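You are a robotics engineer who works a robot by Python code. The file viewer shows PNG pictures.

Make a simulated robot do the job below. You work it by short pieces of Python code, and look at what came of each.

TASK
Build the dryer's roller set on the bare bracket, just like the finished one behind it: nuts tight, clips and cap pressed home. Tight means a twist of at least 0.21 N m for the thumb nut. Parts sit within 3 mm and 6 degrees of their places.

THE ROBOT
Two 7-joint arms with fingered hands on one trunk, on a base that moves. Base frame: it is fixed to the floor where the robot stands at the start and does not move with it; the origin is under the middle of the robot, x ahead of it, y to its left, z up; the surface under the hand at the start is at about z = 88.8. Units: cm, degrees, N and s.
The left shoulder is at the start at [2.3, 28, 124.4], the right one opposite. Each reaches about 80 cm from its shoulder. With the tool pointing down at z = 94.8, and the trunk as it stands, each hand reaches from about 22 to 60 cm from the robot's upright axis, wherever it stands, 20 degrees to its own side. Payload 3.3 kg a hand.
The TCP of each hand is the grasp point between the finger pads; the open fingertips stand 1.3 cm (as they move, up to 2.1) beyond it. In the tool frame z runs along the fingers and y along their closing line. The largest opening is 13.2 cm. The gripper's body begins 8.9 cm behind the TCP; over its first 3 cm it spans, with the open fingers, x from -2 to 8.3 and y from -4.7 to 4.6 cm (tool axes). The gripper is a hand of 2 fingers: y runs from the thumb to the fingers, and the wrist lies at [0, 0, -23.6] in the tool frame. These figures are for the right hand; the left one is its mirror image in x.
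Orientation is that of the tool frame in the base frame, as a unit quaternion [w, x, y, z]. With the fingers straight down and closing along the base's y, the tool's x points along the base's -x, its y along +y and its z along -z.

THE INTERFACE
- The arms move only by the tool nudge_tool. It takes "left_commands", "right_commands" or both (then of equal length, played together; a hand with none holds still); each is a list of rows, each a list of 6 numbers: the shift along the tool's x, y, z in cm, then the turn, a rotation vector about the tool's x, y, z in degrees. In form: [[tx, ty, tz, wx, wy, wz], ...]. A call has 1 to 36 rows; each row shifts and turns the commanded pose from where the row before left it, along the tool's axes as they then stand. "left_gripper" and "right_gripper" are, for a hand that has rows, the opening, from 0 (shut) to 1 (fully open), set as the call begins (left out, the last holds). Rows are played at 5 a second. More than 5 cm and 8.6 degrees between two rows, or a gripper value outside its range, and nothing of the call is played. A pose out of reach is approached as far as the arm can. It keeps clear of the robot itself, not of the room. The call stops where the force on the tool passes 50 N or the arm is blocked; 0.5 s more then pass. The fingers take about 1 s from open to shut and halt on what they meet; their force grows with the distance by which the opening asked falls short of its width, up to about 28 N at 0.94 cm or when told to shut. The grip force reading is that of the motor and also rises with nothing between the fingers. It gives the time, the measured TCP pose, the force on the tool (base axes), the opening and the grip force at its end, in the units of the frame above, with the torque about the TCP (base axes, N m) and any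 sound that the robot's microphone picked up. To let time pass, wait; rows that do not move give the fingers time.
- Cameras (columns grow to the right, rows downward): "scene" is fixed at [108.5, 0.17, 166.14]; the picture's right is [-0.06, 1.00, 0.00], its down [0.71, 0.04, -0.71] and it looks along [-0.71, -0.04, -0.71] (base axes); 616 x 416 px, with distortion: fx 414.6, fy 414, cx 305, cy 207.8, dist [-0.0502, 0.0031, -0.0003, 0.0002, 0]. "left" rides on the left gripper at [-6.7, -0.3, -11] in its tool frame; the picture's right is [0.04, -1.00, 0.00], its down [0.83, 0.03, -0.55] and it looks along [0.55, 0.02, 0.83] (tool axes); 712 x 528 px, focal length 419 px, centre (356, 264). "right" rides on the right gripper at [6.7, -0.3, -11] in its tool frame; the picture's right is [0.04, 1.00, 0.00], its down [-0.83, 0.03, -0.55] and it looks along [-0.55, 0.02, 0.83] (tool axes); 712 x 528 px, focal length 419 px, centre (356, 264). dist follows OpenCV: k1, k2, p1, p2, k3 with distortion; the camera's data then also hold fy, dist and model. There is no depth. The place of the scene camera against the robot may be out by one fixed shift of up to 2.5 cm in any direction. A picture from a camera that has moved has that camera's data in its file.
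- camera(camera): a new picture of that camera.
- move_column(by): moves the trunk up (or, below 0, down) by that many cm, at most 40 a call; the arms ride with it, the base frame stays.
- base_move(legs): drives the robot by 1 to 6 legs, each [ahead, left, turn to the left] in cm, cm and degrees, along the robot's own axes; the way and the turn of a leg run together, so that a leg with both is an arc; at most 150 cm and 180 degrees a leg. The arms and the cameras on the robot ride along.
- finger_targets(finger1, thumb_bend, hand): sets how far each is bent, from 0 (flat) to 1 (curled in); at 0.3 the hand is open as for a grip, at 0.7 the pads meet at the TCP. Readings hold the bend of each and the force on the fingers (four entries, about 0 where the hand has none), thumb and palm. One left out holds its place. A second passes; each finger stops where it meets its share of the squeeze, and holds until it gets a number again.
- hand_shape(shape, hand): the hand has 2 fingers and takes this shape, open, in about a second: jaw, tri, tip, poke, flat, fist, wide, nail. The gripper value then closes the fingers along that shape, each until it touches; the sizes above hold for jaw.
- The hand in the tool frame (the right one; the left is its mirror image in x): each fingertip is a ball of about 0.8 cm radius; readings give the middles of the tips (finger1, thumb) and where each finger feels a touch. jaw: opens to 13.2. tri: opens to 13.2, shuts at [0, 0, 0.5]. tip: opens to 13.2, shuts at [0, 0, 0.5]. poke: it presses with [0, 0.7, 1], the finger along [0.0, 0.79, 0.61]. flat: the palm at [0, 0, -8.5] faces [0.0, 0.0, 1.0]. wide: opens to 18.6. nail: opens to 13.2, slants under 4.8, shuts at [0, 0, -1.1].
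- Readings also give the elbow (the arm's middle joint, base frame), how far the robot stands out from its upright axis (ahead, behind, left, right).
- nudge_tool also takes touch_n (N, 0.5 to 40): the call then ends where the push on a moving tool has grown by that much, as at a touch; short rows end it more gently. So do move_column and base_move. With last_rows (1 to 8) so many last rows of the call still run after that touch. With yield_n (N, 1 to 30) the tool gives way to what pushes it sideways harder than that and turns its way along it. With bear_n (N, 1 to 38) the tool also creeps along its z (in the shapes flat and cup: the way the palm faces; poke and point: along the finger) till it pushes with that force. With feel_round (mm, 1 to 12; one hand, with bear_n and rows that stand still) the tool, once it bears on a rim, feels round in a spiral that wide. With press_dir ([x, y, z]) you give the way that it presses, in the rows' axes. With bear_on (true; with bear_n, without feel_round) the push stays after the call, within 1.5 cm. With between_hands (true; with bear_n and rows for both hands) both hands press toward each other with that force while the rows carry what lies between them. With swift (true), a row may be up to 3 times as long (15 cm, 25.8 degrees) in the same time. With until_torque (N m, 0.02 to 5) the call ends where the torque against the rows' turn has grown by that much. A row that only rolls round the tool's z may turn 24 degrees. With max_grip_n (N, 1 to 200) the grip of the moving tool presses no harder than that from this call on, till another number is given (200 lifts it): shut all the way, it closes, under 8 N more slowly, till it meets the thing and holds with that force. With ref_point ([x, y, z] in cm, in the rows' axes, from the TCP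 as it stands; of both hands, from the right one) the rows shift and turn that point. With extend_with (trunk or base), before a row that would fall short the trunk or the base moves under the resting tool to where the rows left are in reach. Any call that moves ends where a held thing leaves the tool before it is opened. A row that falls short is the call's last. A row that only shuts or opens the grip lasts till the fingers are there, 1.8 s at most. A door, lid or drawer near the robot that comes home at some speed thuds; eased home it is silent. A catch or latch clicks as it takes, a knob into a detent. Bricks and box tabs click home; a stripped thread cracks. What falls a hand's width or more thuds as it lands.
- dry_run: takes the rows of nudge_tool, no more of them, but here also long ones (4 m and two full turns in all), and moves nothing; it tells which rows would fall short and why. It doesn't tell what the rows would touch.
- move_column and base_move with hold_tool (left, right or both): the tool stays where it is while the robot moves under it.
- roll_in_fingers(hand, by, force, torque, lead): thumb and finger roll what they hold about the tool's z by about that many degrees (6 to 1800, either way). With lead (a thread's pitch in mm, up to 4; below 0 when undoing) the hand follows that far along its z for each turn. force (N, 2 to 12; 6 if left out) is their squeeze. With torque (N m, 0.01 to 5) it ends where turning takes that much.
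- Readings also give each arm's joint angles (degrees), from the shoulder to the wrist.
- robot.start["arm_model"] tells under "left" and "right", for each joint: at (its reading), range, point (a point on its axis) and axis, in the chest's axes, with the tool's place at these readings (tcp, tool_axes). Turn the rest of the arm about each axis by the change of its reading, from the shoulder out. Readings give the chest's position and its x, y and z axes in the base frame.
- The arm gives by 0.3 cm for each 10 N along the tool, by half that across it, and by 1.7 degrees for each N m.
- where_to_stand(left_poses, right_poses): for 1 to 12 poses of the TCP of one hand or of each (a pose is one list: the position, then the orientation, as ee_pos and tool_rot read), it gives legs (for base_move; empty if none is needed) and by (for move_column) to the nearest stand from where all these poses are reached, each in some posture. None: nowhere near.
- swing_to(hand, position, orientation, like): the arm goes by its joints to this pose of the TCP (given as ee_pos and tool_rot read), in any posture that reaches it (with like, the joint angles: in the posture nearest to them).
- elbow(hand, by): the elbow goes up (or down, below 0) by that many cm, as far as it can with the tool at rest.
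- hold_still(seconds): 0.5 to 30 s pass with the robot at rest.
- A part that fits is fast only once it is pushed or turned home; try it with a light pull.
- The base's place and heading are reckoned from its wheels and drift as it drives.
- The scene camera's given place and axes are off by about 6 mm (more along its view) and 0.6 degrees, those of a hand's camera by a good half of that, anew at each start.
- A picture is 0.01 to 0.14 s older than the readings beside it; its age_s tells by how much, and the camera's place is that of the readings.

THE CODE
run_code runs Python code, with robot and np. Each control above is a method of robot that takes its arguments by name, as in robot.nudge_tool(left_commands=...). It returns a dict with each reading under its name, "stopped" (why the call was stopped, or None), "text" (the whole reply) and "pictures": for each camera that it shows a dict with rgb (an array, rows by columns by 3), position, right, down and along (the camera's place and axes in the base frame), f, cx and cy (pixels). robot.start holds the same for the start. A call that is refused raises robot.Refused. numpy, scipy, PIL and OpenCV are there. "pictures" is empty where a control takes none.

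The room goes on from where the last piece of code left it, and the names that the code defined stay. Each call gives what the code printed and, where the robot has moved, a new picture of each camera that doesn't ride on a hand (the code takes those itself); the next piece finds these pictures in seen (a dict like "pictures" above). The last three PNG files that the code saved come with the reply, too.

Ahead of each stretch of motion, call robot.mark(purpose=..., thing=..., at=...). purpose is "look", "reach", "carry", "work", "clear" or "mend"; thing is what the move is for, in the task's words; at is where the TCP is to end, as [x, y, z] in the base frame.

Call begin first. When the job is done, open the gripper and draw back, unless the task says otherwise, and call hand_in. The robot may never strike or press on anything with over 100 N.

Request:
begin()

```text
The code runs in /workdir/runs/start0.
time: 0.0
left_ee_pos: [28.18, 20.24, 119.95]
left_tool_rot: [0.0, -0.001, 1.0, 0.0]
left_force: [0.1, 0.4, -0.3]
left_wrist_torque: [-0.02, 0.02, 0.02]
left_width: 13.16
left_grasp_force: 0.1
left_shape: jaw
left_bend: [0.3, 0.3]
left_finger forces: [0.1, 0.1, 0.1, 0.0, 0.1, 0.0]
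left_fingertips: [[0.07, 7.39, 0.5], [-0.06, -7.58, 0.48]]
left_joint angles: [148.8, 27.6, -101.3, 115.3, -83.6, 52.9, -94.4]
left_elbow: [17.18, 39.18, 147.13]
right_ee_pos: [38.36, -14.48, 117.02]
right_tool_rot: [-0.001, -0.001, 1.0, 0.0]
right_force: [-0.1, -0.1, -0.4]
right_wrist_torque: [0.02, -0.01, 0.02]
right_width: 13.17
right_grasp_force: 0.0
right_shape: jaw
right_bend: [0.3, 0.3]
right_finger forces: [0.0, 0.1, 0.1, 0.1, 0.0, 0.1]
right_fingertips: [[0.0, 7.37, 0.58], [0.05, -7.36, 0.52]]
right_joint angles: [137.9, 8.9, -111.0, 84.9, -83.7, 47.0, 69.8]
right_elbow: [22.68, -29.5, 144.9]
trunk travel left (down, up): [-52.5, 23.6]
robot x, y, heading: [-0.24, -0.02, -0.1]
stands out: [43.1, 28.0, 45.2, 36.5]
chest position: [0.69, -0.0, 124.27]
chest axes: [[0.9998, 0.0, -0.0178], [0.0, 1.0, -0.0005], [0.0178, 0.0005, 0.9998]]
at 0 s; pictures: scene
```

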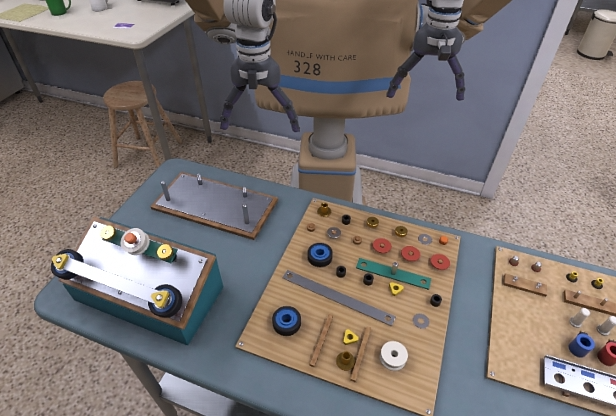

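```python
import numpy as np, cv2, os, json
from PIL import Image
print(os.getcwd())
print({k:v for k,v in robot.start.items() if k not in('pictures','text')})
P={}
for c in ['scene','left','right']:
    r=robot.camera(camera=c); P[c]=r['pictures'][c]
    print(c,{k:v for k,v in P[c].items() if k!='rgb'})
    Image.fromarray(P[c]['rgb']).save(c+'0.png')
im=Image.fromarray(P['scene']['rgb']).resize((616*3,416*3),Image.LANCZOS); im.save('scene0_big.png')
```

```text
/workdir/runs/start0
{'stopped': None, 'time': 0.0, 'left_ee_pos': [28.18, 20.24, 119.95], 'left_tool_rot': [0.0, -0.001, 1.0, 0.0], 'left_force': [0.1, 0.4, -0.3], 'left_wrist_torque': [-0.02, 0.02, 0.02], 'left_width': 13.16, 'left_grasp_force': 0.1, 'left_shape': 'jaw', 'left_bend': [0.3, 0.3], 'left_finger forces': [0.1, 0.1, 0.1, 0.0, 0.1, 0.0], 'left_fingertips': [[0.07, 7.39, 0.5], [-0.06, -7.58, 0.48]], 'left_joint angles': [148.8, 27.6, -101.3, 115.3, -83.6, 52.9, -94.4], 'left_elbow': [17.18, 39.18, 147.13], 'right_ee_pos': [38.36, -14.48, 117.02], 'right_tool_rot': [-0.001, -0.001, 1.0, 0.0], 'right_force': [-0.1, -0.1, -0.4], 'right_wrist_torque': [0.02, -0.01, 0.02], 'right_width': 13.17, 'right_grasp_force': 0.0, 'right_shape': 'jaw', 'right_bend': [0.3, 0.3], 'right_finger forces': [0.0, 0.1, 0.1, 0.1, 0.0, 0.1], 'right_fingertips': [[0.0, 7.37, 0.58], [0.05, -7.36, 0.52]], 'right_joint angles': [137.9, 8.9, -111.0, 84.9, -83.7, 47.0, 69.8], 'right_elbow': [22.68, -29.5, 144.9], 'trunk travel left (down, up)': [-52.5, 23.6], 'robot x, y, heading': [-0.24, -0.02, -0.1], 'stands out': [43.1, 28.0, 45.2, 36.5], 'chest position': [0.69, -0.0, 124.27], 'chest axes': [[0.9998, 0.0, -0.0178], [0.0, 1.0, -0.0005], [0.0178, 0.0005, 0.9998]], 'arm_model': {'left': {'at': [148.78, 27.63, -101.27, 115.33, -83.6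, 52.91, -94.42], 'range': [[-66.0, 170.0], [-23.0, 147.0], [-147.0, 147.0], [2.0, 144.0], [-84.0, 84.0], [-115.0, 115.0], [-172.0, 172.0]], 'point': [[1.6, 21.36, 0.1], [1.6, 27.97, 0.1], [5.59, 32.01, 6.74], [16.04, 39.0, 23.03], [21.02, 19.66, 24.06], [26.73, 20.1, 19.9], [26.84, 20.1, 14.41]], 'axis': [[0.0, -1.0, -0.0005], [-0.8568, -0.0002, 0.5156], [-0.4568, -0.4635, -0.7593], [0.7936, 0.1733, -0.5832], [-0.5848, -0.0471, -0.8098], [-0.0784, 0.9969, -0.0014], [-0.0204, -0.0002, 0.9998]], 'slides': [False, False, False, False, False, False, False], 'tcp': [27.21, 20.1, -3.73], 'tool_axes': [[-0.9998, -0.0013, -0.0204], [-0.0013, 1.0, 0.0001], [0.0204, 0.0002, -0.9998]]}, 'right': {'at': [137.92, 8.87, -111.0, 84.94, -83.71, 47.0, 69.81], 'range': [[-66.0, 170.0], [-23.0, 147.0], [-147.0, 147.0], [2.0, 144.0], [-84.0, 84.0], [-115.0, 115.0], [-172.0, 172.0]], 'point': [[1.6, -21.47, 0.08], [1.6, -28.08, 0.08], [7.36, -29.43, 6.5], [21.84, -29.97, 21.12], [31.92, -12.71, 21.92], [36.87, -14.5, 17.19], [36.98, -14.5, 11.69]], 'axis': [[0.0, -1.0, -0.0005], [0.7444, 0.0003, -0.6677], [0.6597, -0.1546, 0.7354], [-0.658, 0.3538, 0.6647], [0.6251, -0.2353, 0.7442], [0.3451, 0.9385, 0.0068], [0.0202, -0.0001, -0.9998]], 'slides': [False, False, False, False, False, False, False], 'tcp': [37.35, -14.5, -6.44], 'tool_axes': [[-0.9998, 0.0, -0.0202], [0.0, 1.0, -0.0001], [0.0202, -0.0001, -0.9998]]}}}
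scene {'position': array([108.5 ,   0.17, 166.14]), 'right': array([-0.0586,  0.9983,  0.    ]), 'down': array([ 0.7059,  0.0414, -0.7071]), 'along': array([-0.7059, -0.0414, -0.7071]), 'f': 414.6, 'cx': 305.0, 'cy': 207.8, 'fy': 414.0, 'dist': array([-0.0502,  0.0031, -0.0003,  0.0002,  0.    ]), 'model': 'radial', 'age_s': 0.02}
left {'position': array([ 34.98,  20.  , 131.06]), 'right': array([-3.940e-02, -9.992e-01,  4.000e-04]), 'down': array([-0.8323,  0.0331,  0.5534]), 'along': array([-0.553 ,  0.0215, -0.8329]), 'f': 418.8, 'cx': 356.0, 'cy': 264.0, 'age_s': 0.038}
right {'position': array([ 31.52, -14.7 , 128.  ]), 'right': array([-4.030e-02,  9.992e-01,  3.000e-04]), 'down': array([0.833 , 0.0335, 0.5522]), 'along': array([ 0.5517,  0.0225, -0.8338]), 'f': 418.8, 'cx': 356.0, 'cy': 264.0, 'age_s': 0.038}
at 0 s; pictures: left0.png, right0.png, scene0_big.png
```

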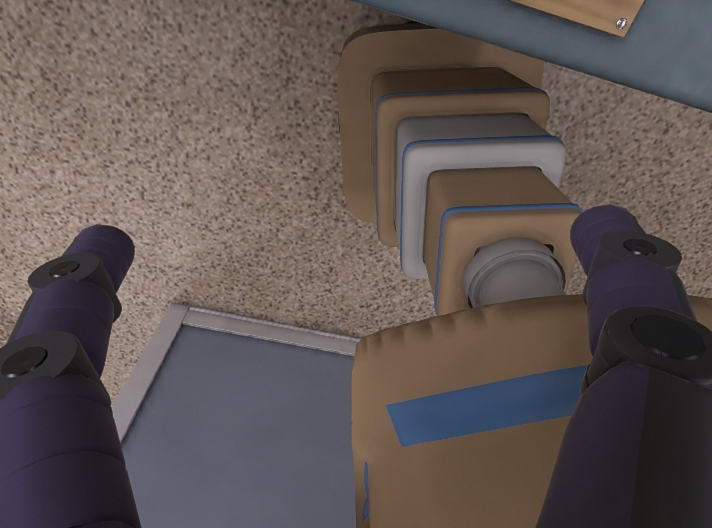

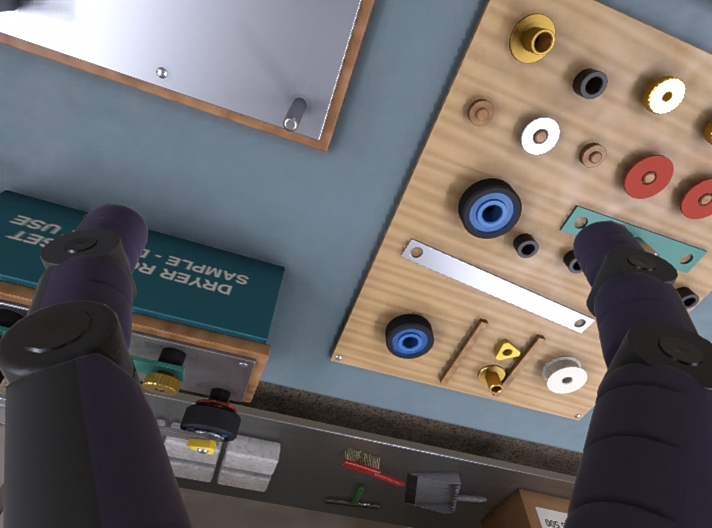

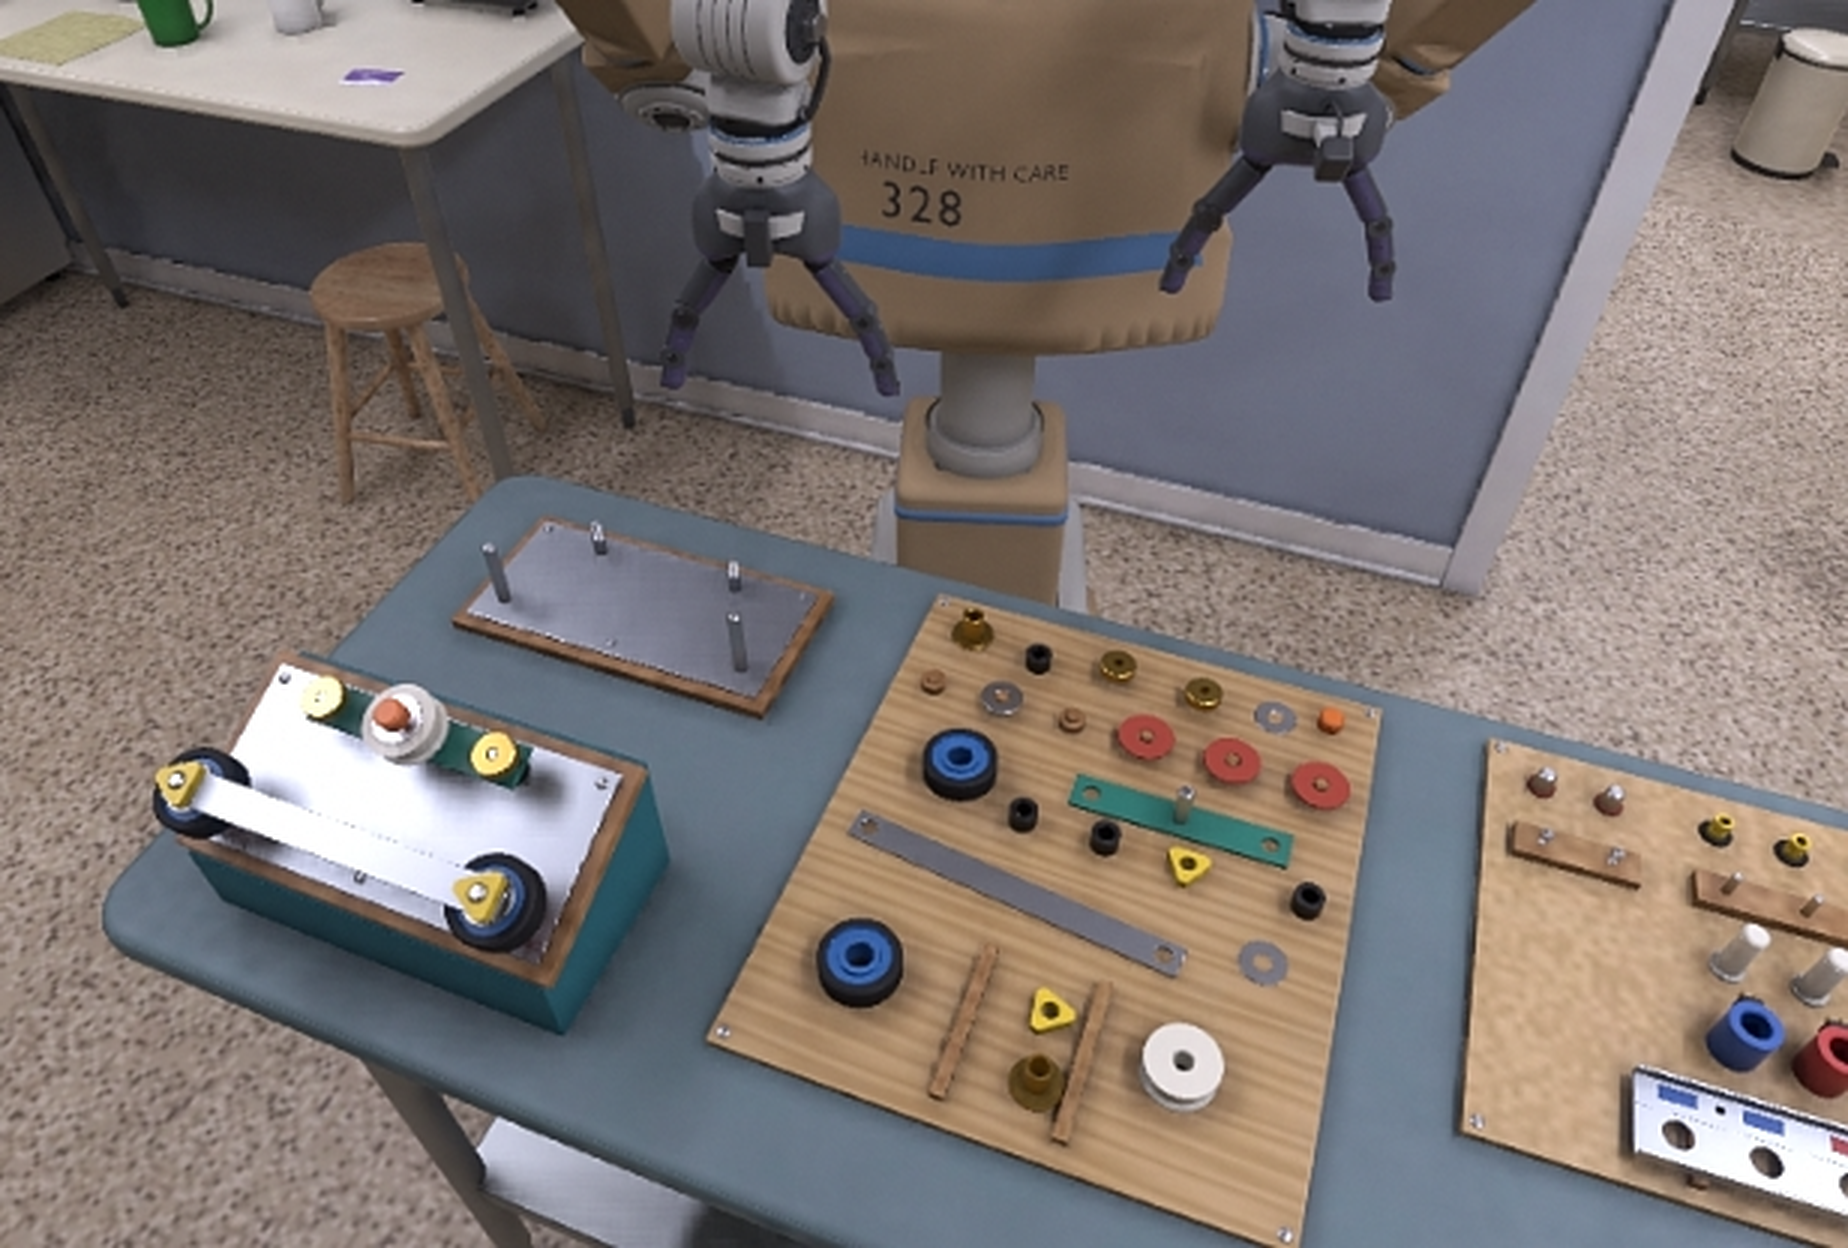

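```python
def crop(img,x0,y0,x1,y1,s,name,interp=Image.BICUBIC):
    im=Image.fromarray(img).crop((x0,y0,x1,y1)).resize((int((x1-x0)*s),int((y1-y0)*s)),interp); im.save(name)
# average a few frames for less noise
def avgcam(c,n=6):
    acc=None
    for i in range(n):
        p=robot.camera(camera=c)['pictures'][c]
        acc=p['rgb'].astype(np.float32) if acc is None else acc+p['rgb']
    p=dict(p); p['rgb']=(acc/n).round().astype(np.uint8); return p
S0=avgcam('scene'); R0=avgcam('right')
print(np.abs(S0['rgb'].astype(int)-P['scene']['rgb']).mean())
crop(S0['rgb'],40,205,230,350,8,'a.png')
crop(R0['rgb'],0,330,280,480,5,'b.png')
crop(R0['rgb'],340,0,712,430,3.5,'c.png')
```

```text
0.6583832833832833
at 0 s; pictures: a.png, b.png, c.png
```

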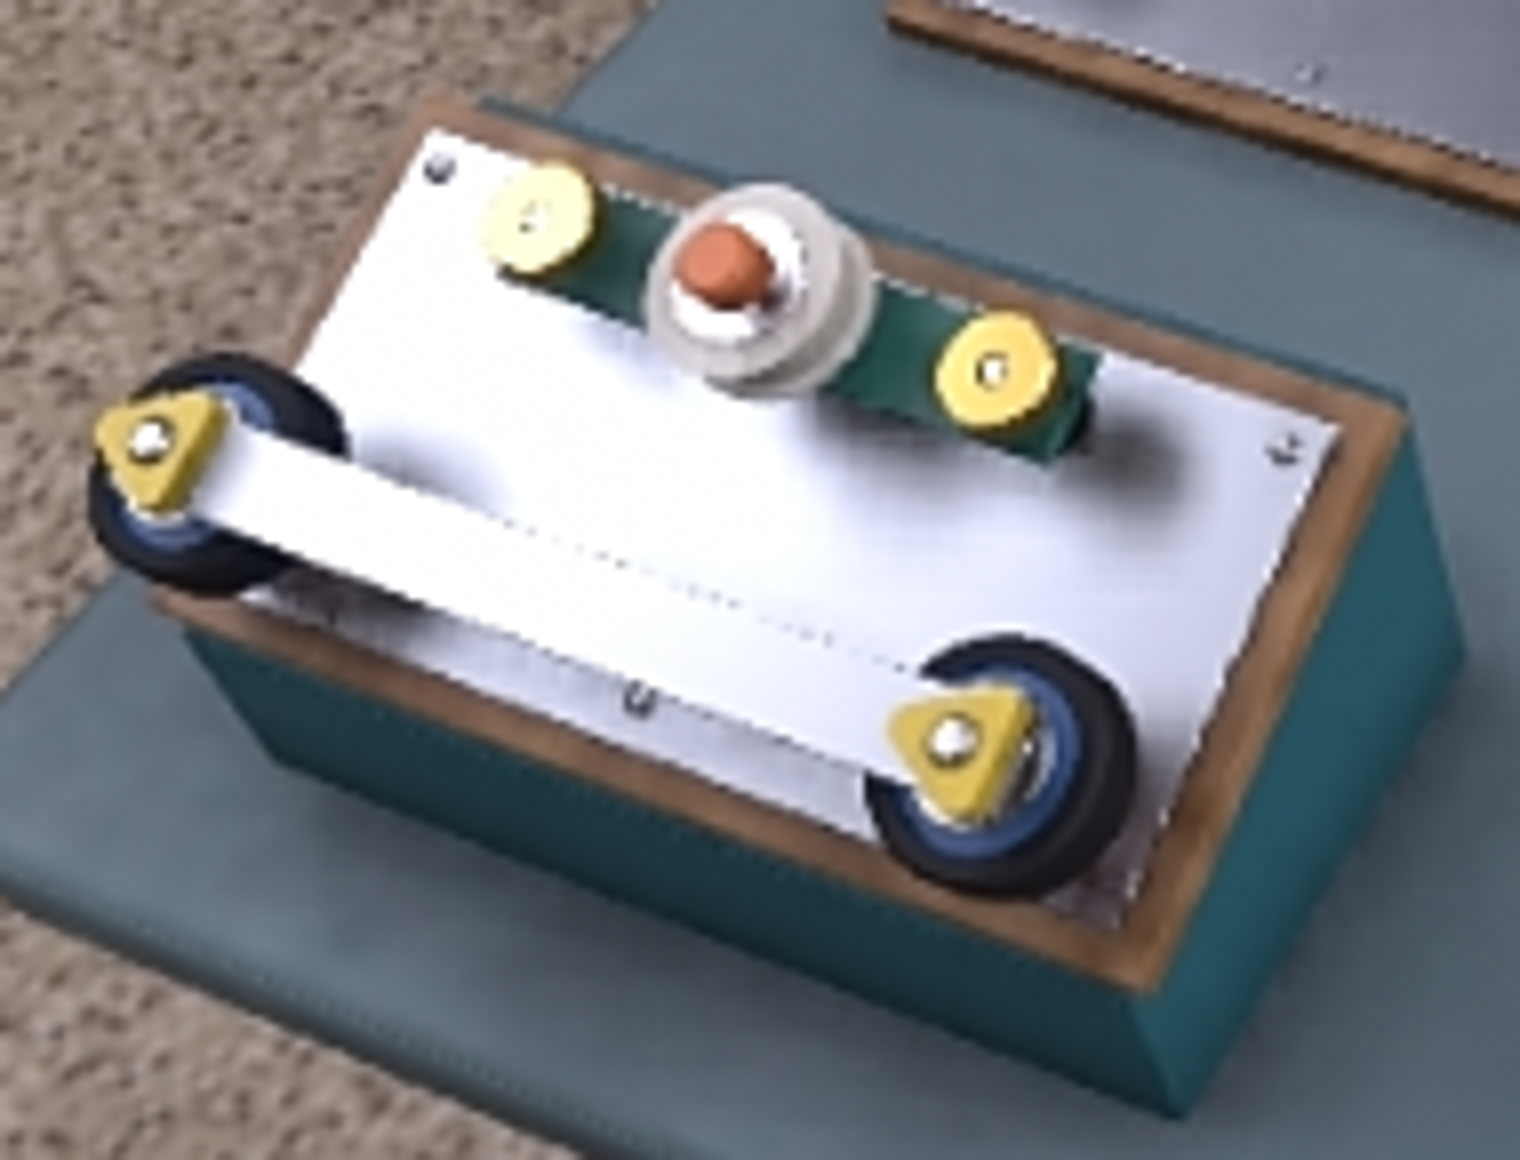

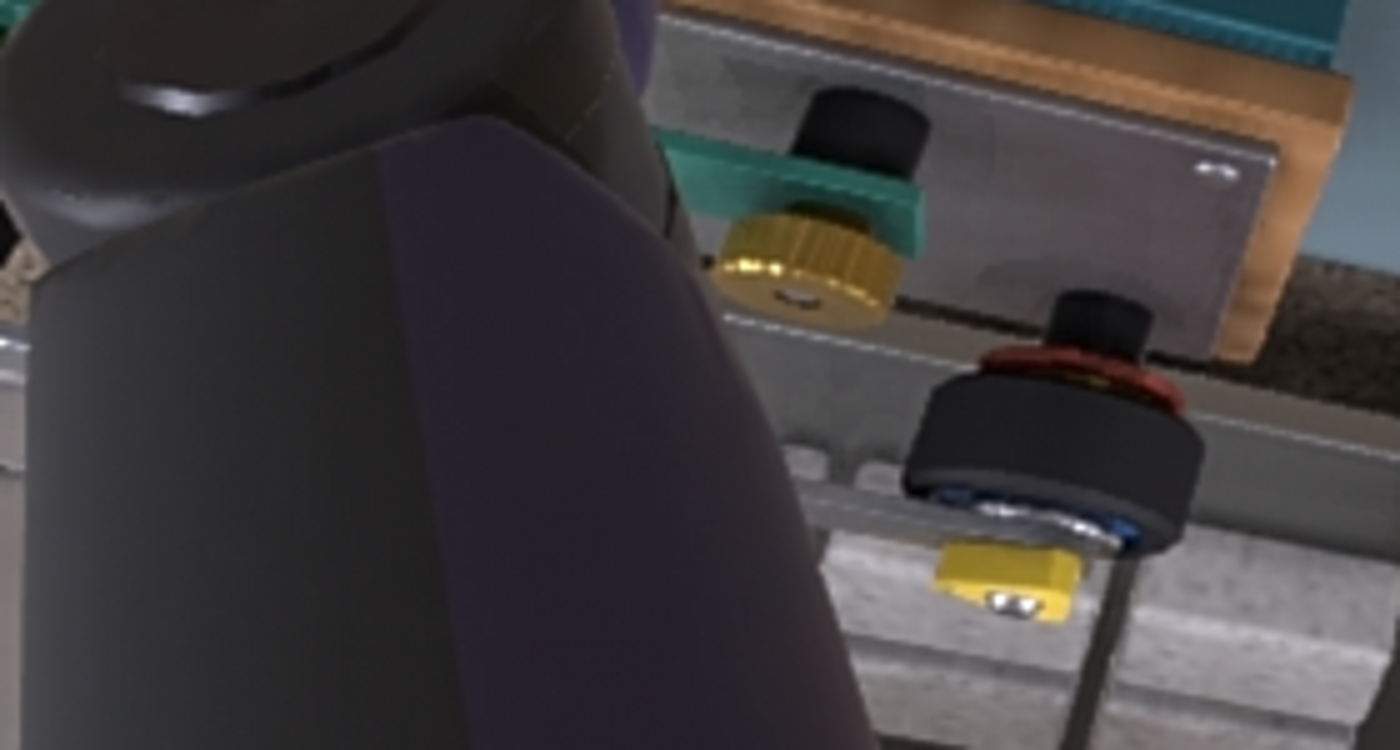

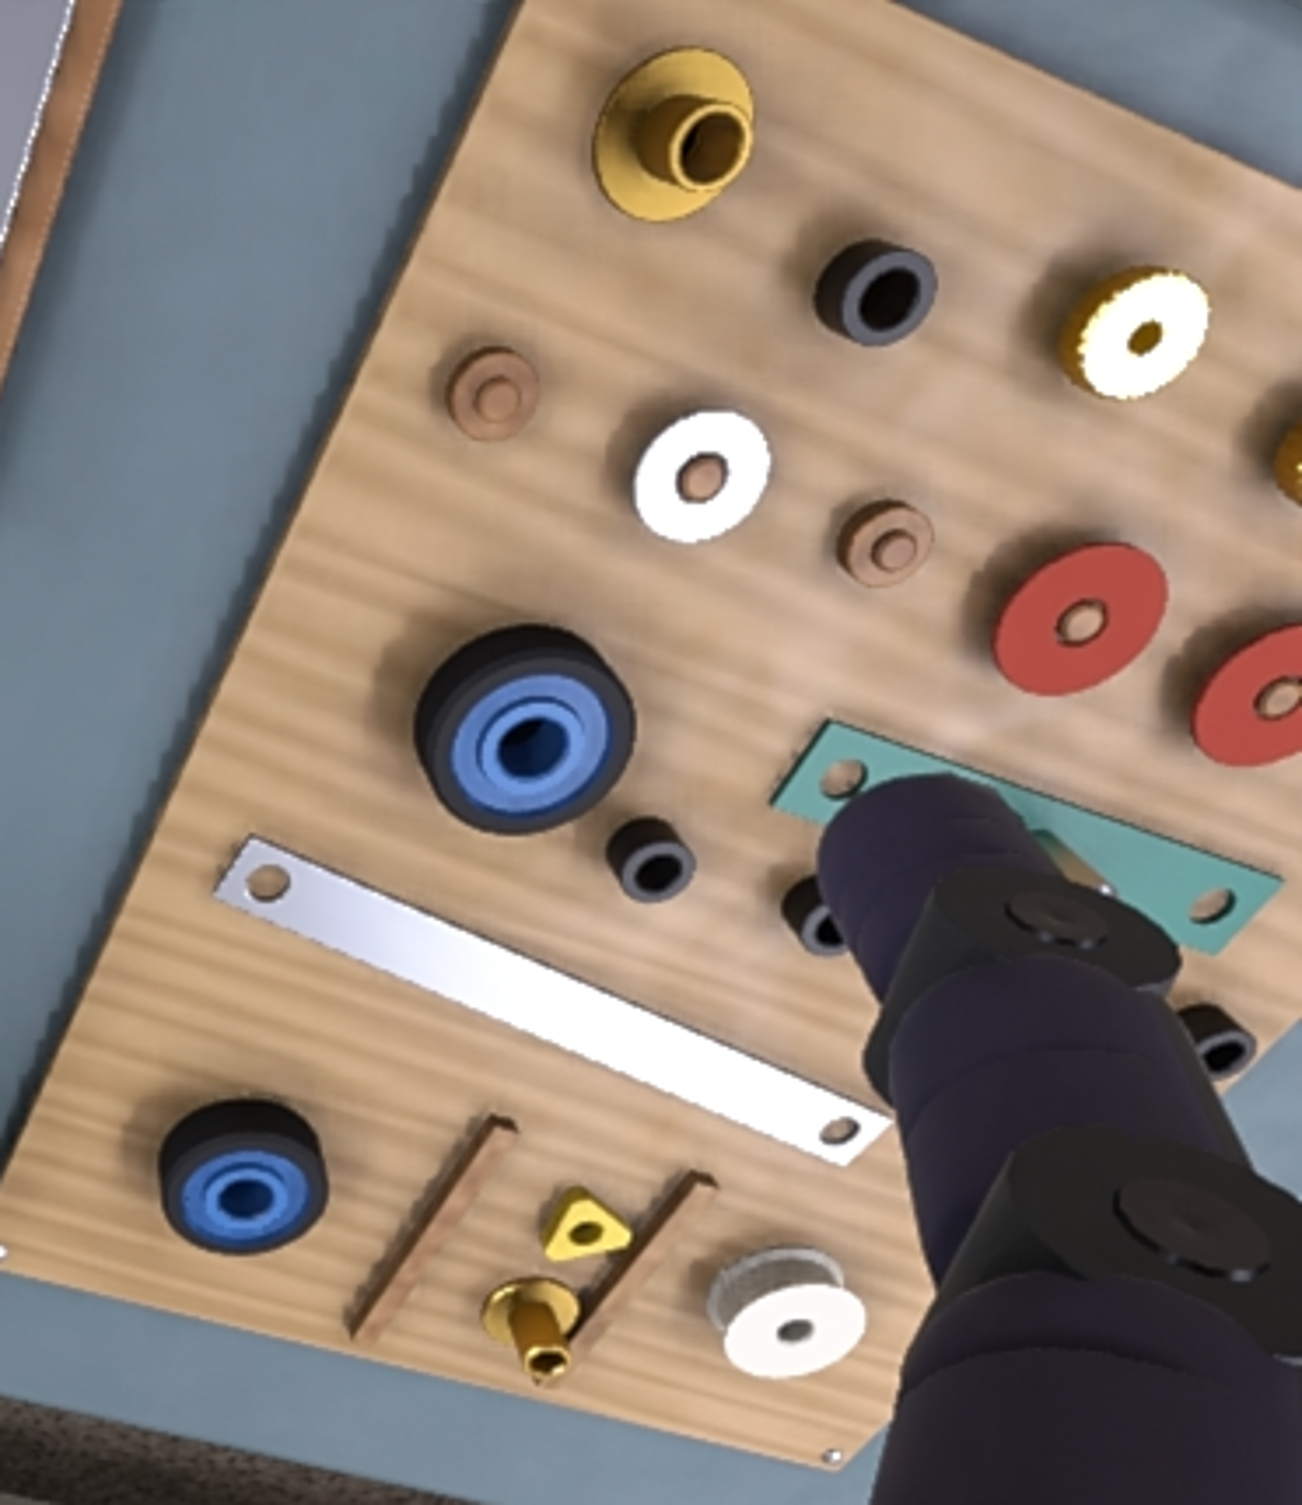

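```python
import time
from scipy.spatial.transform import Rotation as Rot
from scipy.optimize import least_squares
np.set_printoptions(precision=2,suppress=True,linewidth=160)
def ray(p,u,v):
    if 'dist' in p:
        K=np.array([[p['f'],0,p['cx']],[0,p.get('fy',p['f']),p['cy']],[0,0,1]])
        x,y=cv2.undistortPoints(np.array([[[u,v]]],float),K,np.array(p['dist']))[0,0]
    else:
        x,y=(u-p['cx'])/p['f'],(v-p['cy'])/p['f']
    d=np.array(p['along'])+x*np.array(p['right'])+y*np.array(p['down'])
    return np.array(p['position'],float),d/np.linalg.norm(d)
def proj(p,X):
    X=np.atleast_2d(np.array(X,float))-np.array(p['position'])
    z=X@np.array(p['along']); x=X@np.array(p['right'])/z; y=X@np.array(p['down'])/z
    if 'dist' in p:
        k1,k2,p1,p2,k3=p['dist']; r2=x*x+y*y; k=1+k1*r2+k2*r2*r2+k3*r2**3
        x,y=x*k+2*p1*x*y+p2*(r2+2*x*x), y*k+p1*(r2+2*y*y)+2*p2*x*y
    return np.stack([p['cx']+p['f']*x,p['cy']+p.get('fy',p['f'])*y],1)
def onz(p,u,v,z):
    o,d=ray(p,u,v); return o+d*(z-o[2])/d[2]
def tri(obs):
    A=np.zeros((3,3));b=np.zeros(3)
    rs=[ray(*o) for o in obs]
    for o,d in rs:
        M=np.eye(3)-np.outer(d,d);A+=M;b+=M@o
    X=np.linalg.solve(A,b)
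    return X,[round(float(np.linalg.norm(np.cross(X-o,d))),2) for o,d in rs]
crop(S0['rgb'],230,190,470,416,6,'a.png')
crop(S0['rgb'],140,160,290,250,9,'b.png')
crop(R0['rgb'],0,0,400,170,4,'c.png')
pairs={'bush1top':((973/3,614/3),(340+712/3.5,147/3.5)),'sp1':((1038/3,651/3),(340+889/3.5,296/3.5)),'nut1':((1118/3,662/3),(340+1145/3.5,338/3.5)),
'w1':((1002/3,695/3),(340+703/3.5,476/3.5)),'red1':((1146/3,737/3),(340+1081/3.5,622/3.5)),'roll1':((960/3,754/3),(340+534/3.5,742/3.5)),
'strapA':((868/3,825/3),(340+268/3.5,883/3.5)),'strapB':((1166/3,953/3),(340+840/3.5,1130/3.5)),'armA':((1091/3,793/3),(340+843/3.5,779/3.5)),'armB':((1271/3,845/3),(340+1212/3.5,903/3.5)),
'roll2':((860/3,953/3),(340+246/3.5,1196/3.5)),'pulley':((1183/3,1060/3),(340+795/3.5,1330/3.5)),'clip2':((1051/3,1009/3),(340+587/3.5,1233/3.5)),
'postL_top':((734/3,617/3),(291,124)),'postL_bot':((739/3,667/3),(299,103)),'screw':((611/3,642/3),(162,73))}
for k,(a,b) in pairs.items():
    print(k,*tri([(S0,a[0]-.5,a[1]-.5),(R0,b[0]-.5,b[1]-.5)]))
```

```text
bush1top [34.18 -0.01 92.86] [0.62, 0.62]
sp1 [37.13  5.48 91.7 ] [0.65, 0.65]
nut1 [37.84 12.08 91.42] [0.68, 0.68]
w1 [41.61  2.57 91.14] [0.63, 0.63]
red1 [45.17 13.98 90.8 ] [0.61, 0.61]
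roll1 [48.65 -0.54 92.19] [0.55, 0.55]
strapA [54.38 -7.03 90.63] [0.43, 0.43]
strapB [63.84 14.08 90.14] [0.65, 0.65]
armA [50.41  9.51 90.23] [0.59, 0.59]
armB [54.38 22.64 89.94] [0.63, 0.63]
roll2 [65.85 -6.55 92.04] [0.44, 0.44]
pulley [72.21 14.41 91.6 ] [0.5, 0.5]
clip2 [68.56  6.19 90.61] [0.53, 0.53]
postL_top [ 39.82 -18.66  97.41] [0.39, 0.39]
postL_bot [ 39.71 -18.82  91.48] [0.33, 0.33]
screw [ 37.81 -29.72  91.87] [0.16, 0.16]
at 0 s; pictures: a.png, b.png, c.png
```

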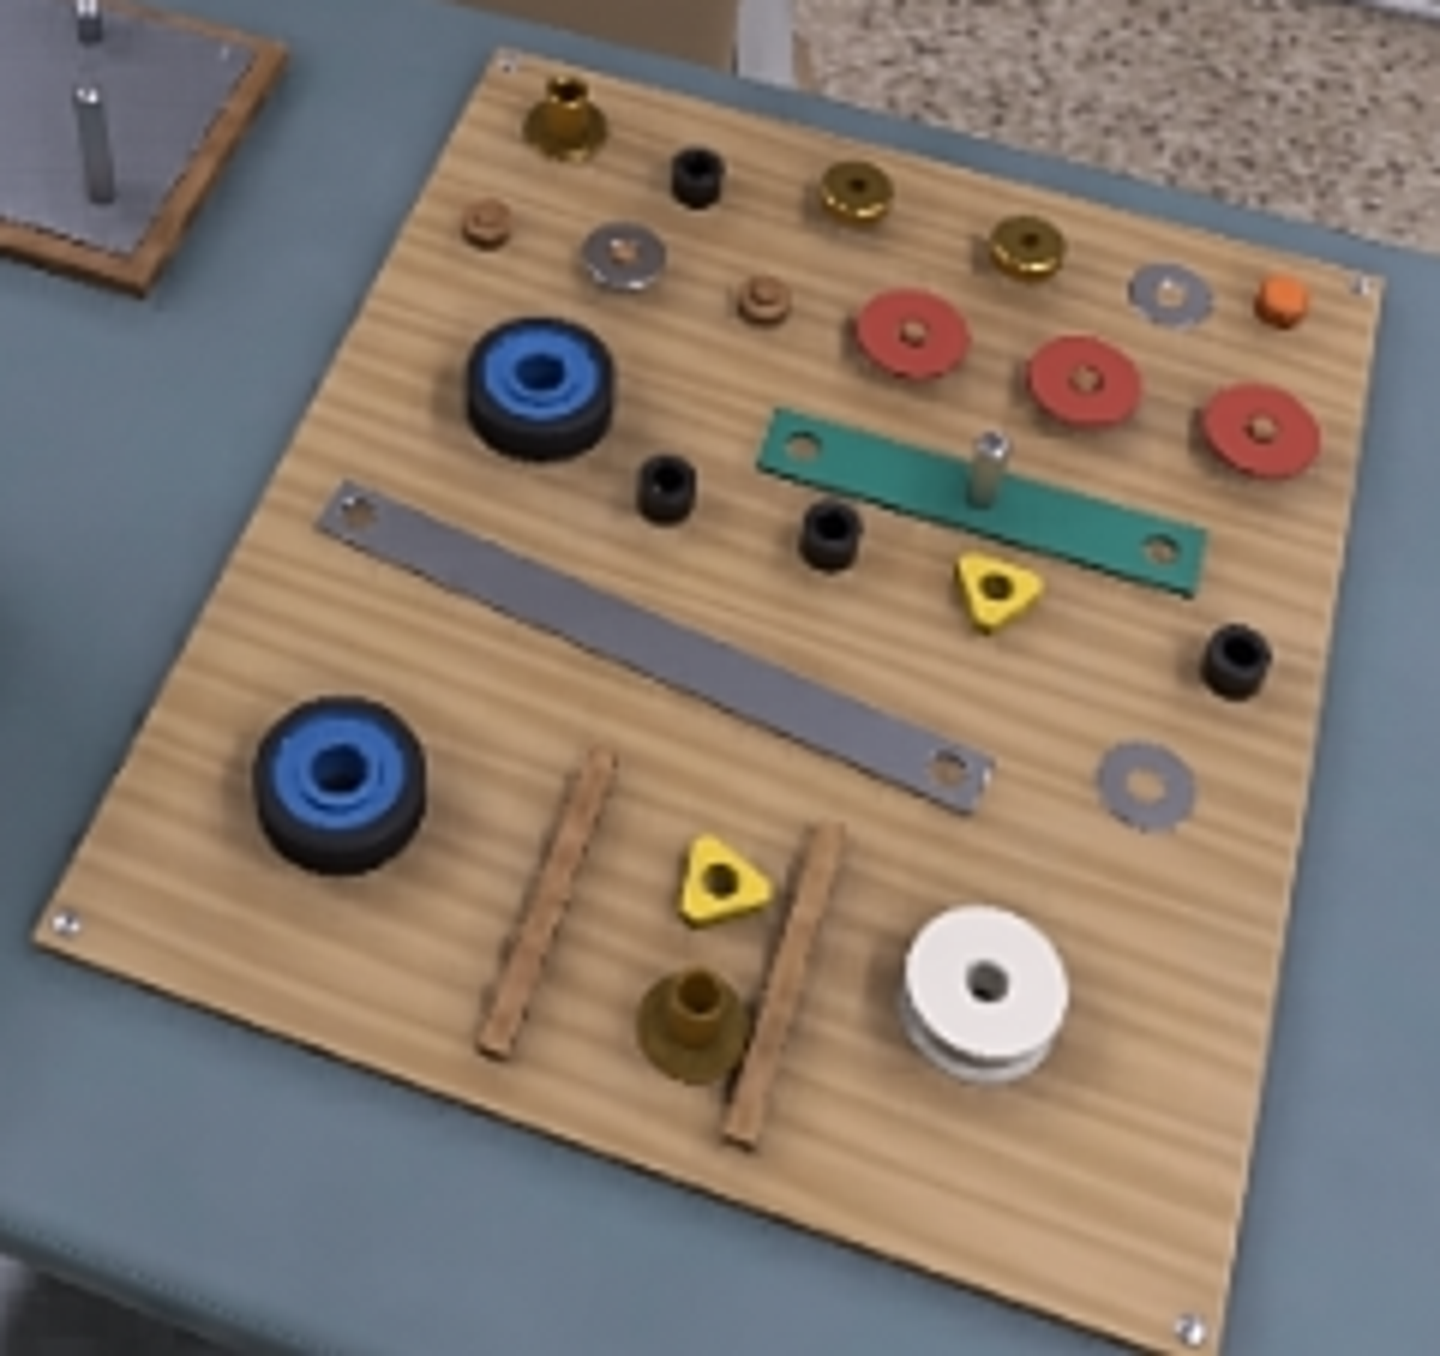

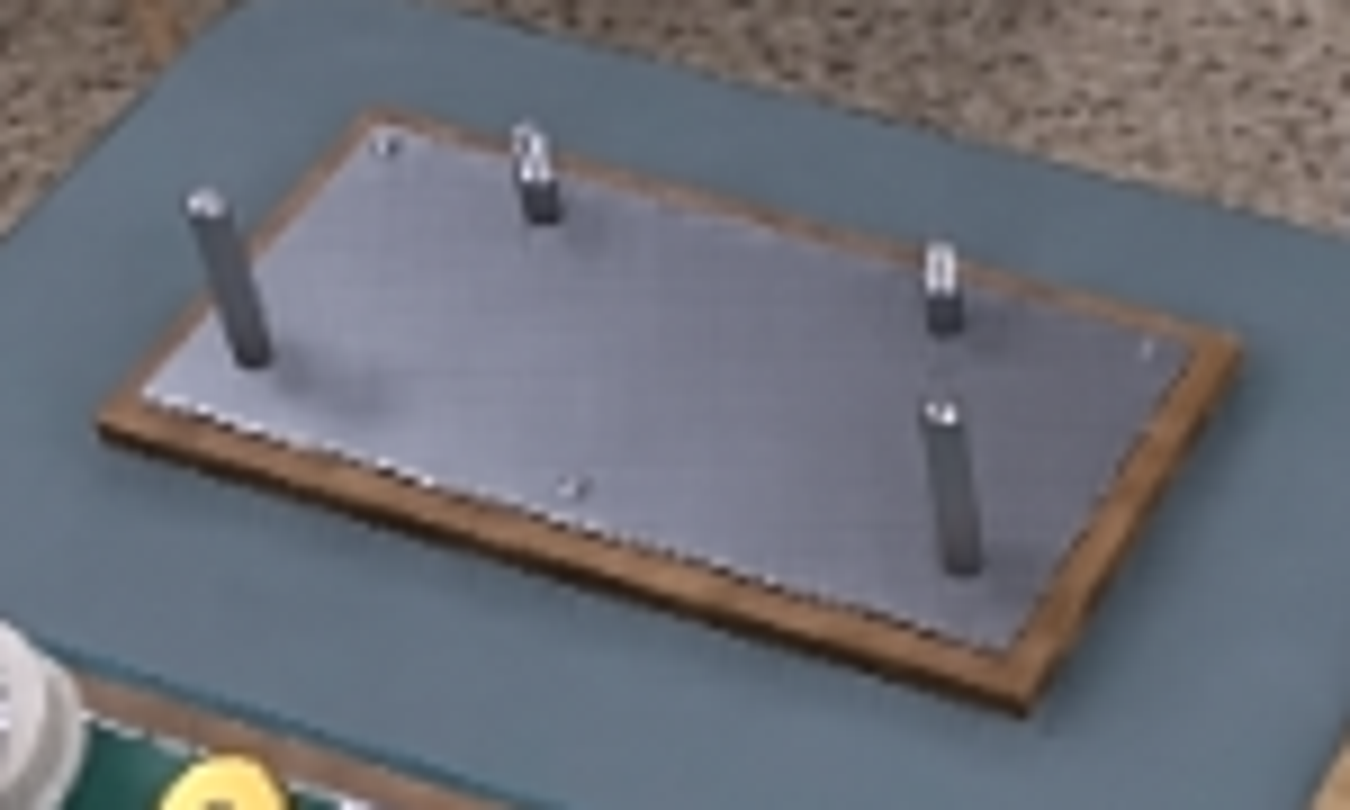

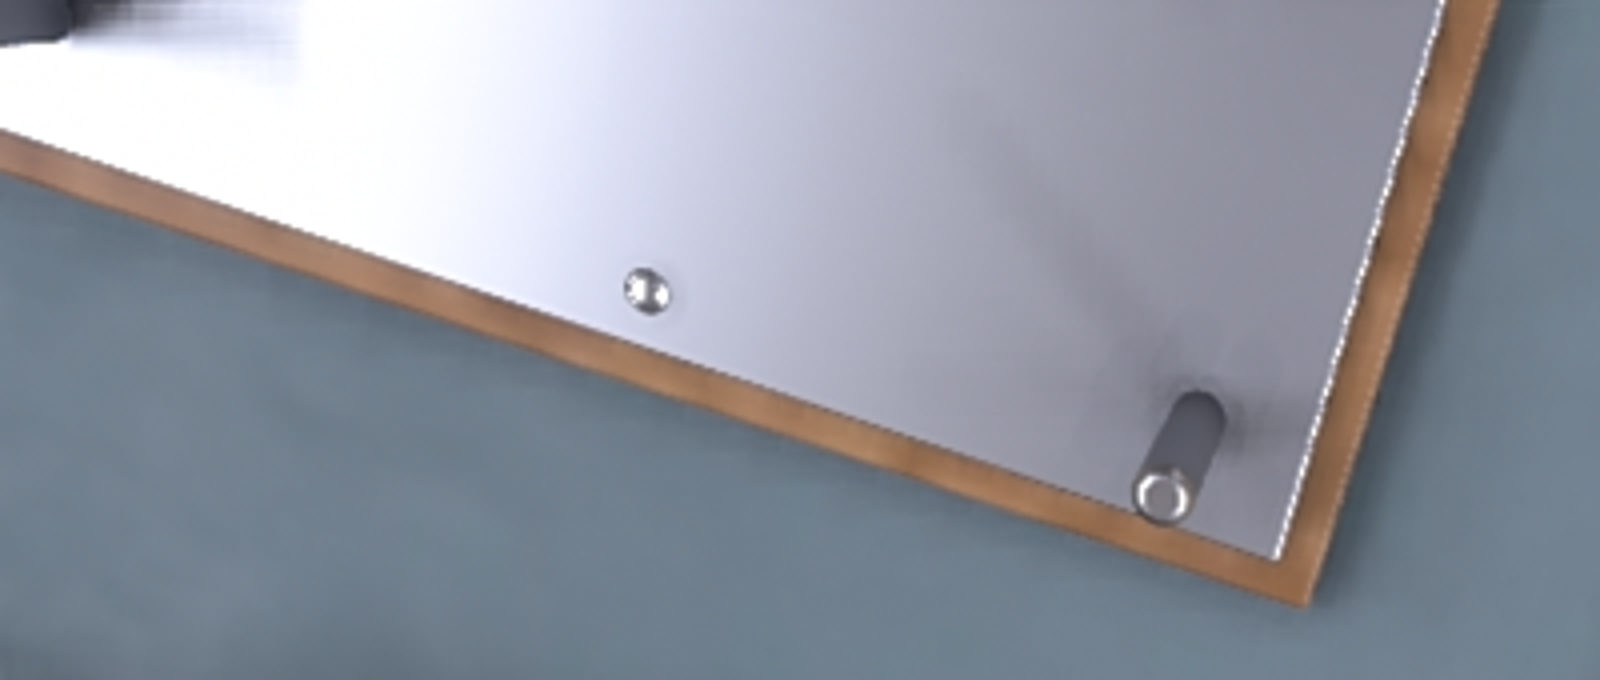

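```python
for n,(u,v) in {'tabNearL':(520/3,478/3),'tabNearM':(900/3,567/3),'tabNearR':(1500/3,738/3),'tabNearRR':(1848/3,822/3)}.items():
    print(n,onz(S0,u,v,89.8))
for n,(u,v,z) in {'studA':(140+541/9,160+212/9,91.5),'studB':(140+945/9,160+324/9,91.5),'postA':(140+253/9,160+357/9,91.5),'postB':(140+962/9,160+563/9,91.5)}.items():
    print(n,onz(S0,u-.5,v-.5,z))
L0=P['left']
for uv in [(342,60),(360,28),(400,22),(540,60),(345,200),(372,80),(545,95)]:
    print(uv,[onz(L0,*uv,z) for z in (15,25,35)])
print('table edge left cam',onz(L0,365,3,88.8),onz(L0,710,110,88.8))
qd=[0,0,1,0]
poses={'pulley':[72.2,14.4,91],'bush2':[72.5,6,91],'roll2':[65.8,-6.5,91],'red3':[48.5,26,91],'cap':[42,28,91],'w3':[64,21,90],'postA':[34,-41,100],'postB':[39.8,-18.7,100],'studA':[24,-34,93],'studB':[28,-20,93]}
for k,p in poses.items():
    r=robot.where_to_stand(right_poses=[p+qd]); print(k,r['text'])
r=robot.where_to_stand(right_poses=[p+qd for p in poses.values()]); print(r)
```

```text
tabNearL [ 14.24 -44.52  89.8 ]
tabNearM [25.12 -6.09 89.8 ]
tabNearR [42.56 43.36 89.8 ]
tabNearRR [49.68 68.49 89.8 ]
studA [ 26.16 -33.35  91.5 ]
studB [ 30.35 -20.34  91.5 ]
postA [ 32.91 -40.26  91.5 ]
postB [ 39.8  -18.33  91.5 ]
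(342, 60) [array([19.58, 24.08, 15.  ]), array([20.91, 23.73, 25.  ]), array([22.24, 23.38, 35.  ])]
(360, 28) [array([26.43, 19.32, 15.  ]), array([27.16, 19.38, 25.  ]), array([27.9 , 19.44, 35.  ])]
(400, 22) [array([27.31,  9.67, 15.  ]), array([27.97, 10.56, 25.  ]), array([28.63, 11.45, 35.  ])]
(540, 60) [array([ 17.62, -25.66,  15.  ]), array([ 19.11, -21.72,  25.  ]), array([ 20.61, -17.79,  35.  ])]
(345, 200) [array([-18.75,  25.4 ,  15.  ]), array([-14.12,  24.93,  25.  ]), array([-9.49, 24.47, 35.  ])]
(372, 80) [array([14.61, 16.63, 15.  ]), array([16.37, 16.92, 25.  ]), array([18.12, 17.21, 35.  ])]
(545, 95) [array([  9.16, -28.66,  15.  ]), array([ 11.39, -24.47,  25.  ]), array([ 13.61, -20.28,  35.  ])]
table edge left cam [33.72 19.26 88.8 ] [ 23.55 -14.07  88.8 ]
pulley legs: [[15.0, 22.5, 0.0], [0.0, 0.0, 30.0]]
by: 0.0
bush2 legs: [[15.0, 15.0, 0.0], [0.0, 0.0, 30.0]]
by: 0.0
roll2 legs: [[7.5, 7.5, 0.0], [0.0, 0.0, 30.0]]
by: 0.0
red3 legs: [[15.0, 30.0, 0.0]]
by: 0.0
cap legs: [[7.5, 30.0, 0.0]]
by: 0.0
w3 legs: [[22.5, 37.5, 0.0]]
by: 0.0
postA legs: []
by: 0.0
postB legs: []
by: 0.0
studA legs: []
by: 0.0
studB legs: []
by: 0.0
{'stopped': None, 'text': 'legs: [[15.0, 30.0, 0.0], [0.0, 0.0, 30.0]]\nby: 0.0', 'legs': [[15.0, 30.0, 0.0], [0.0, 0.0, 30.0]], 'by': 0.0, 'pictures': {}}
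at 0 s; pictures: scene
```

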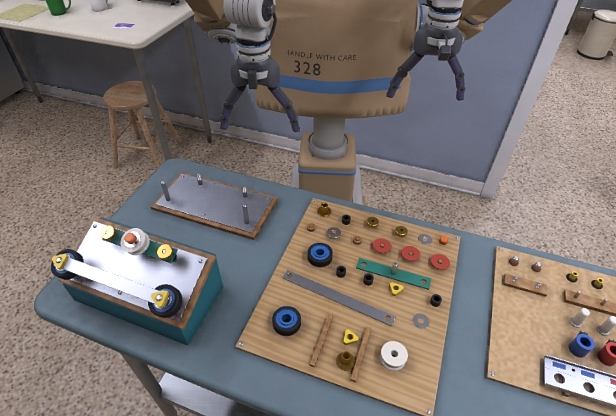

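```python
AM=robot.start['arm_model']['right']
q0=np.array(AM['at']);QR=np.array(AM['range']);PT=np.array(AM['point']);AX=np.array(AM['axis']);AX/=np.linalg.norm(AX,axis=1)[:,None]
TCP0=np.array(AM['tcp']);R0t=np.array(AM['tool_axes']).T
def rod(a,t):
    K=np.array([[0,-a[2],a[1]],[a[2],0,-a[0]],[-a[1],a[0],0]]);return np.eye(3)+np.sin(t)*K+(1-np.cos(t))*K@K
def fk(q,jac=False):
    R=np.eye(3);t=np.zeros(3);ps=[];axs=[]
    for i in range(7):
        ps.append(R@PT[i]+t);axs.append(R@AX[i])
        Ri=rod(AX[i],np.radians(q[i]-q0[i]));t=R@(PT[i]-Ri@PT[i])+t;R=R@Ri
    p=R@TCP0+t
    if jac:
        J=np.array([np.r_[np.cross(a,p-o),a*20] for a,o in zip(axs,ps)]).T
        return p,R@R0t,J,ps
    return p,R@R0t
CH=np.array(robot.start['chest position']);CA=np.array(robot.start['chest axes']).T
print(CH+CA@fk(q0)[0], [np.linalg.norm(PT[i+1]-PT[i]).round(1) for i in range(6)])
def Rdown(yaw): # yaw about base z from the default down pose
    return Rot.from_euler('z',yaw,degrees=True).as_matrix()@np.diag([-1.,1,-1])
def ik(p,R,q=None,n=80,margin=0):
    q=q0.copy() if q is None else q.copy()
    lo,hi=QR[:,0]+margin,QR[:,1]-margin
    for it in range(n):
        pp,RR,J,_=fk(q,True)
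        e=np.r_[p-pp,20*Rot.from_matrix(R@RR.T).as_rotvec()]
        if np.linalg.norm(e)<0.02 and it>0:break
        if np.linalg.norm(e)>8:e*=8/np.linalg.norm(e)
        w=np.ones(7)
        for k in range(3):
            Jw=J*w;dq=np.degrees(w*(Jw.T@np.linalg.solve(Jw@Jw.T+1.0*np.eye(6),e)))
            bad=((q<=lo+1e-6)&(dq<0))|((q>=hi-1e-6)&(dq>0))
            if not bad.any():break
            w[bad]=0
        q=np.clip(q+dq,lo,hi)
    return q,np.linalg.norm(e)
# reach map round the right shoulder for some trunk heights
for dh in (-6,0,6,12):
    print('dh',dh)
    for ang in (-110,-90,-60,-30,0,20,40,60):
        s=''
        for rad in range(15,62,3):
            ok=True
            for z in (90,101):
                p=np.array([1.6+rad*np.cos(np.radians(ang)),-28+rad*np.sin(np.radians(ang)),z-124.27-dh])
                q,e=ik(p,Rdown(ang*0.7),margin=2); ok&=e<0.1
            s+='#' if ok else '.'
        print(ang,s)
print(list(range(15,62,3)))
for z in (88.8,60,40,30,20,10):
    print(z,[onz(S0,u/3,v/3,z) for u,v in [(480,1170),(500,1118),(610,1240),(365,1065),(525,1240)]])
print([onz(S0,u/3,v/3,89.8) for u,v in [(108,900),(130,950),(760,1245),(470,500)]])
```

```text
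[ 37.92 -14.5  117.17] [np.float64(6.6), np.float64(8.7), np.float64(20.6), np.float64(20.0), np.float64(7.1), np.float64(5.5)]
dh -6
-110 ................
-90 ................
-60 ................
-30 .......####.....
0 ...#########....
20 ...#########....
40 ...########.....
60 ...#####........
dh 0
-110 ................
-90 ................
-60 ................
-30 ...#########....
0 ...##########...
20 ...##########...
40 ...########.....
60 ...####.........
dh 6
-110 ................
-90 ................
-60 ...........##...
-30 ...##########...
0 ...#########....
20 ...#########....
40 ...########.....
60 ...#####........
dh 12
-110 ................
-90 ..#.##..#.......
-60 ..#.##.######...
-30 ..##########....
0 ..##########....
20 ..##########....
40 ..#########.....
60 ..#####.........
[15, 18, 21, 24, 27, 30, 33, 36, 39, 42, 45, 48, 51, 54, 57, 60]
88.8 [array([ 80.61, -28.39,  88.8 ]), array([ 77.27, -28.08,  88.8 ]), array([ 84.14, -19.41,  88.8 ]), array([ 74.43, -38.02,  88.8 ]), array([ 84.51, -24.48,  88.8 ])]
60 [array([ 70.22, -39.02,  60.  ]), array([ 65.64, -38.59,  60.  ]), array([ 75.07, -26.7 ,  60.  ]), array([ 61.74, -52.24,  60.  ]), array([ 75.58, -33.66,  60.  ])]
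40 [array([ 63.01, -46.4 ,  40.  ]), array([ 57.56, -45.9 ,  40.  ]), array([ 68.77, -31.76,  40.  ]), array([ 52.93, -62.12,  40.  ]), array([ 69.37, -40.03,  40.  ])]
30 [array([ 59.41, -50.1 ,  30.  ]), array([ 53.53, -49.55,  30.  ]), array([ 65.62, -34.3 ,  30.  ]), array([ 48.52, -67.06,  30.  ]), array([ 66.27, -43.22,  30.  ])]
20 [array([ 55.8 , -53.79,  20.  ]), array([ 49.49, -53.2 ,  20.  ]), array([ 62.47, -36.83,  20.  ]), array([ 44.12, -71.99,  20.  ]), array([ 63.17, -46.4 ,  20.  ])]
10 [array([ 52.19, -57.48,  10.  ]), array([ 45.45, -56.85,  10.  ]), array([ 59.32, -39.36,  10.  ]), array([ 39.71, -76.93,  10.  ]), array([ 60.07, -49.59,  10.  ])]
[array([ 64.06, -61.  ,  89.8 ]), array([ 67.89, -57.32,  89.8 ]), array([ 84.14, -10.33,  89.8 ]), array([ 17.88, -48.45,  89.8 ])]
at 0 s; pictures: none, as the robot has not moved
```

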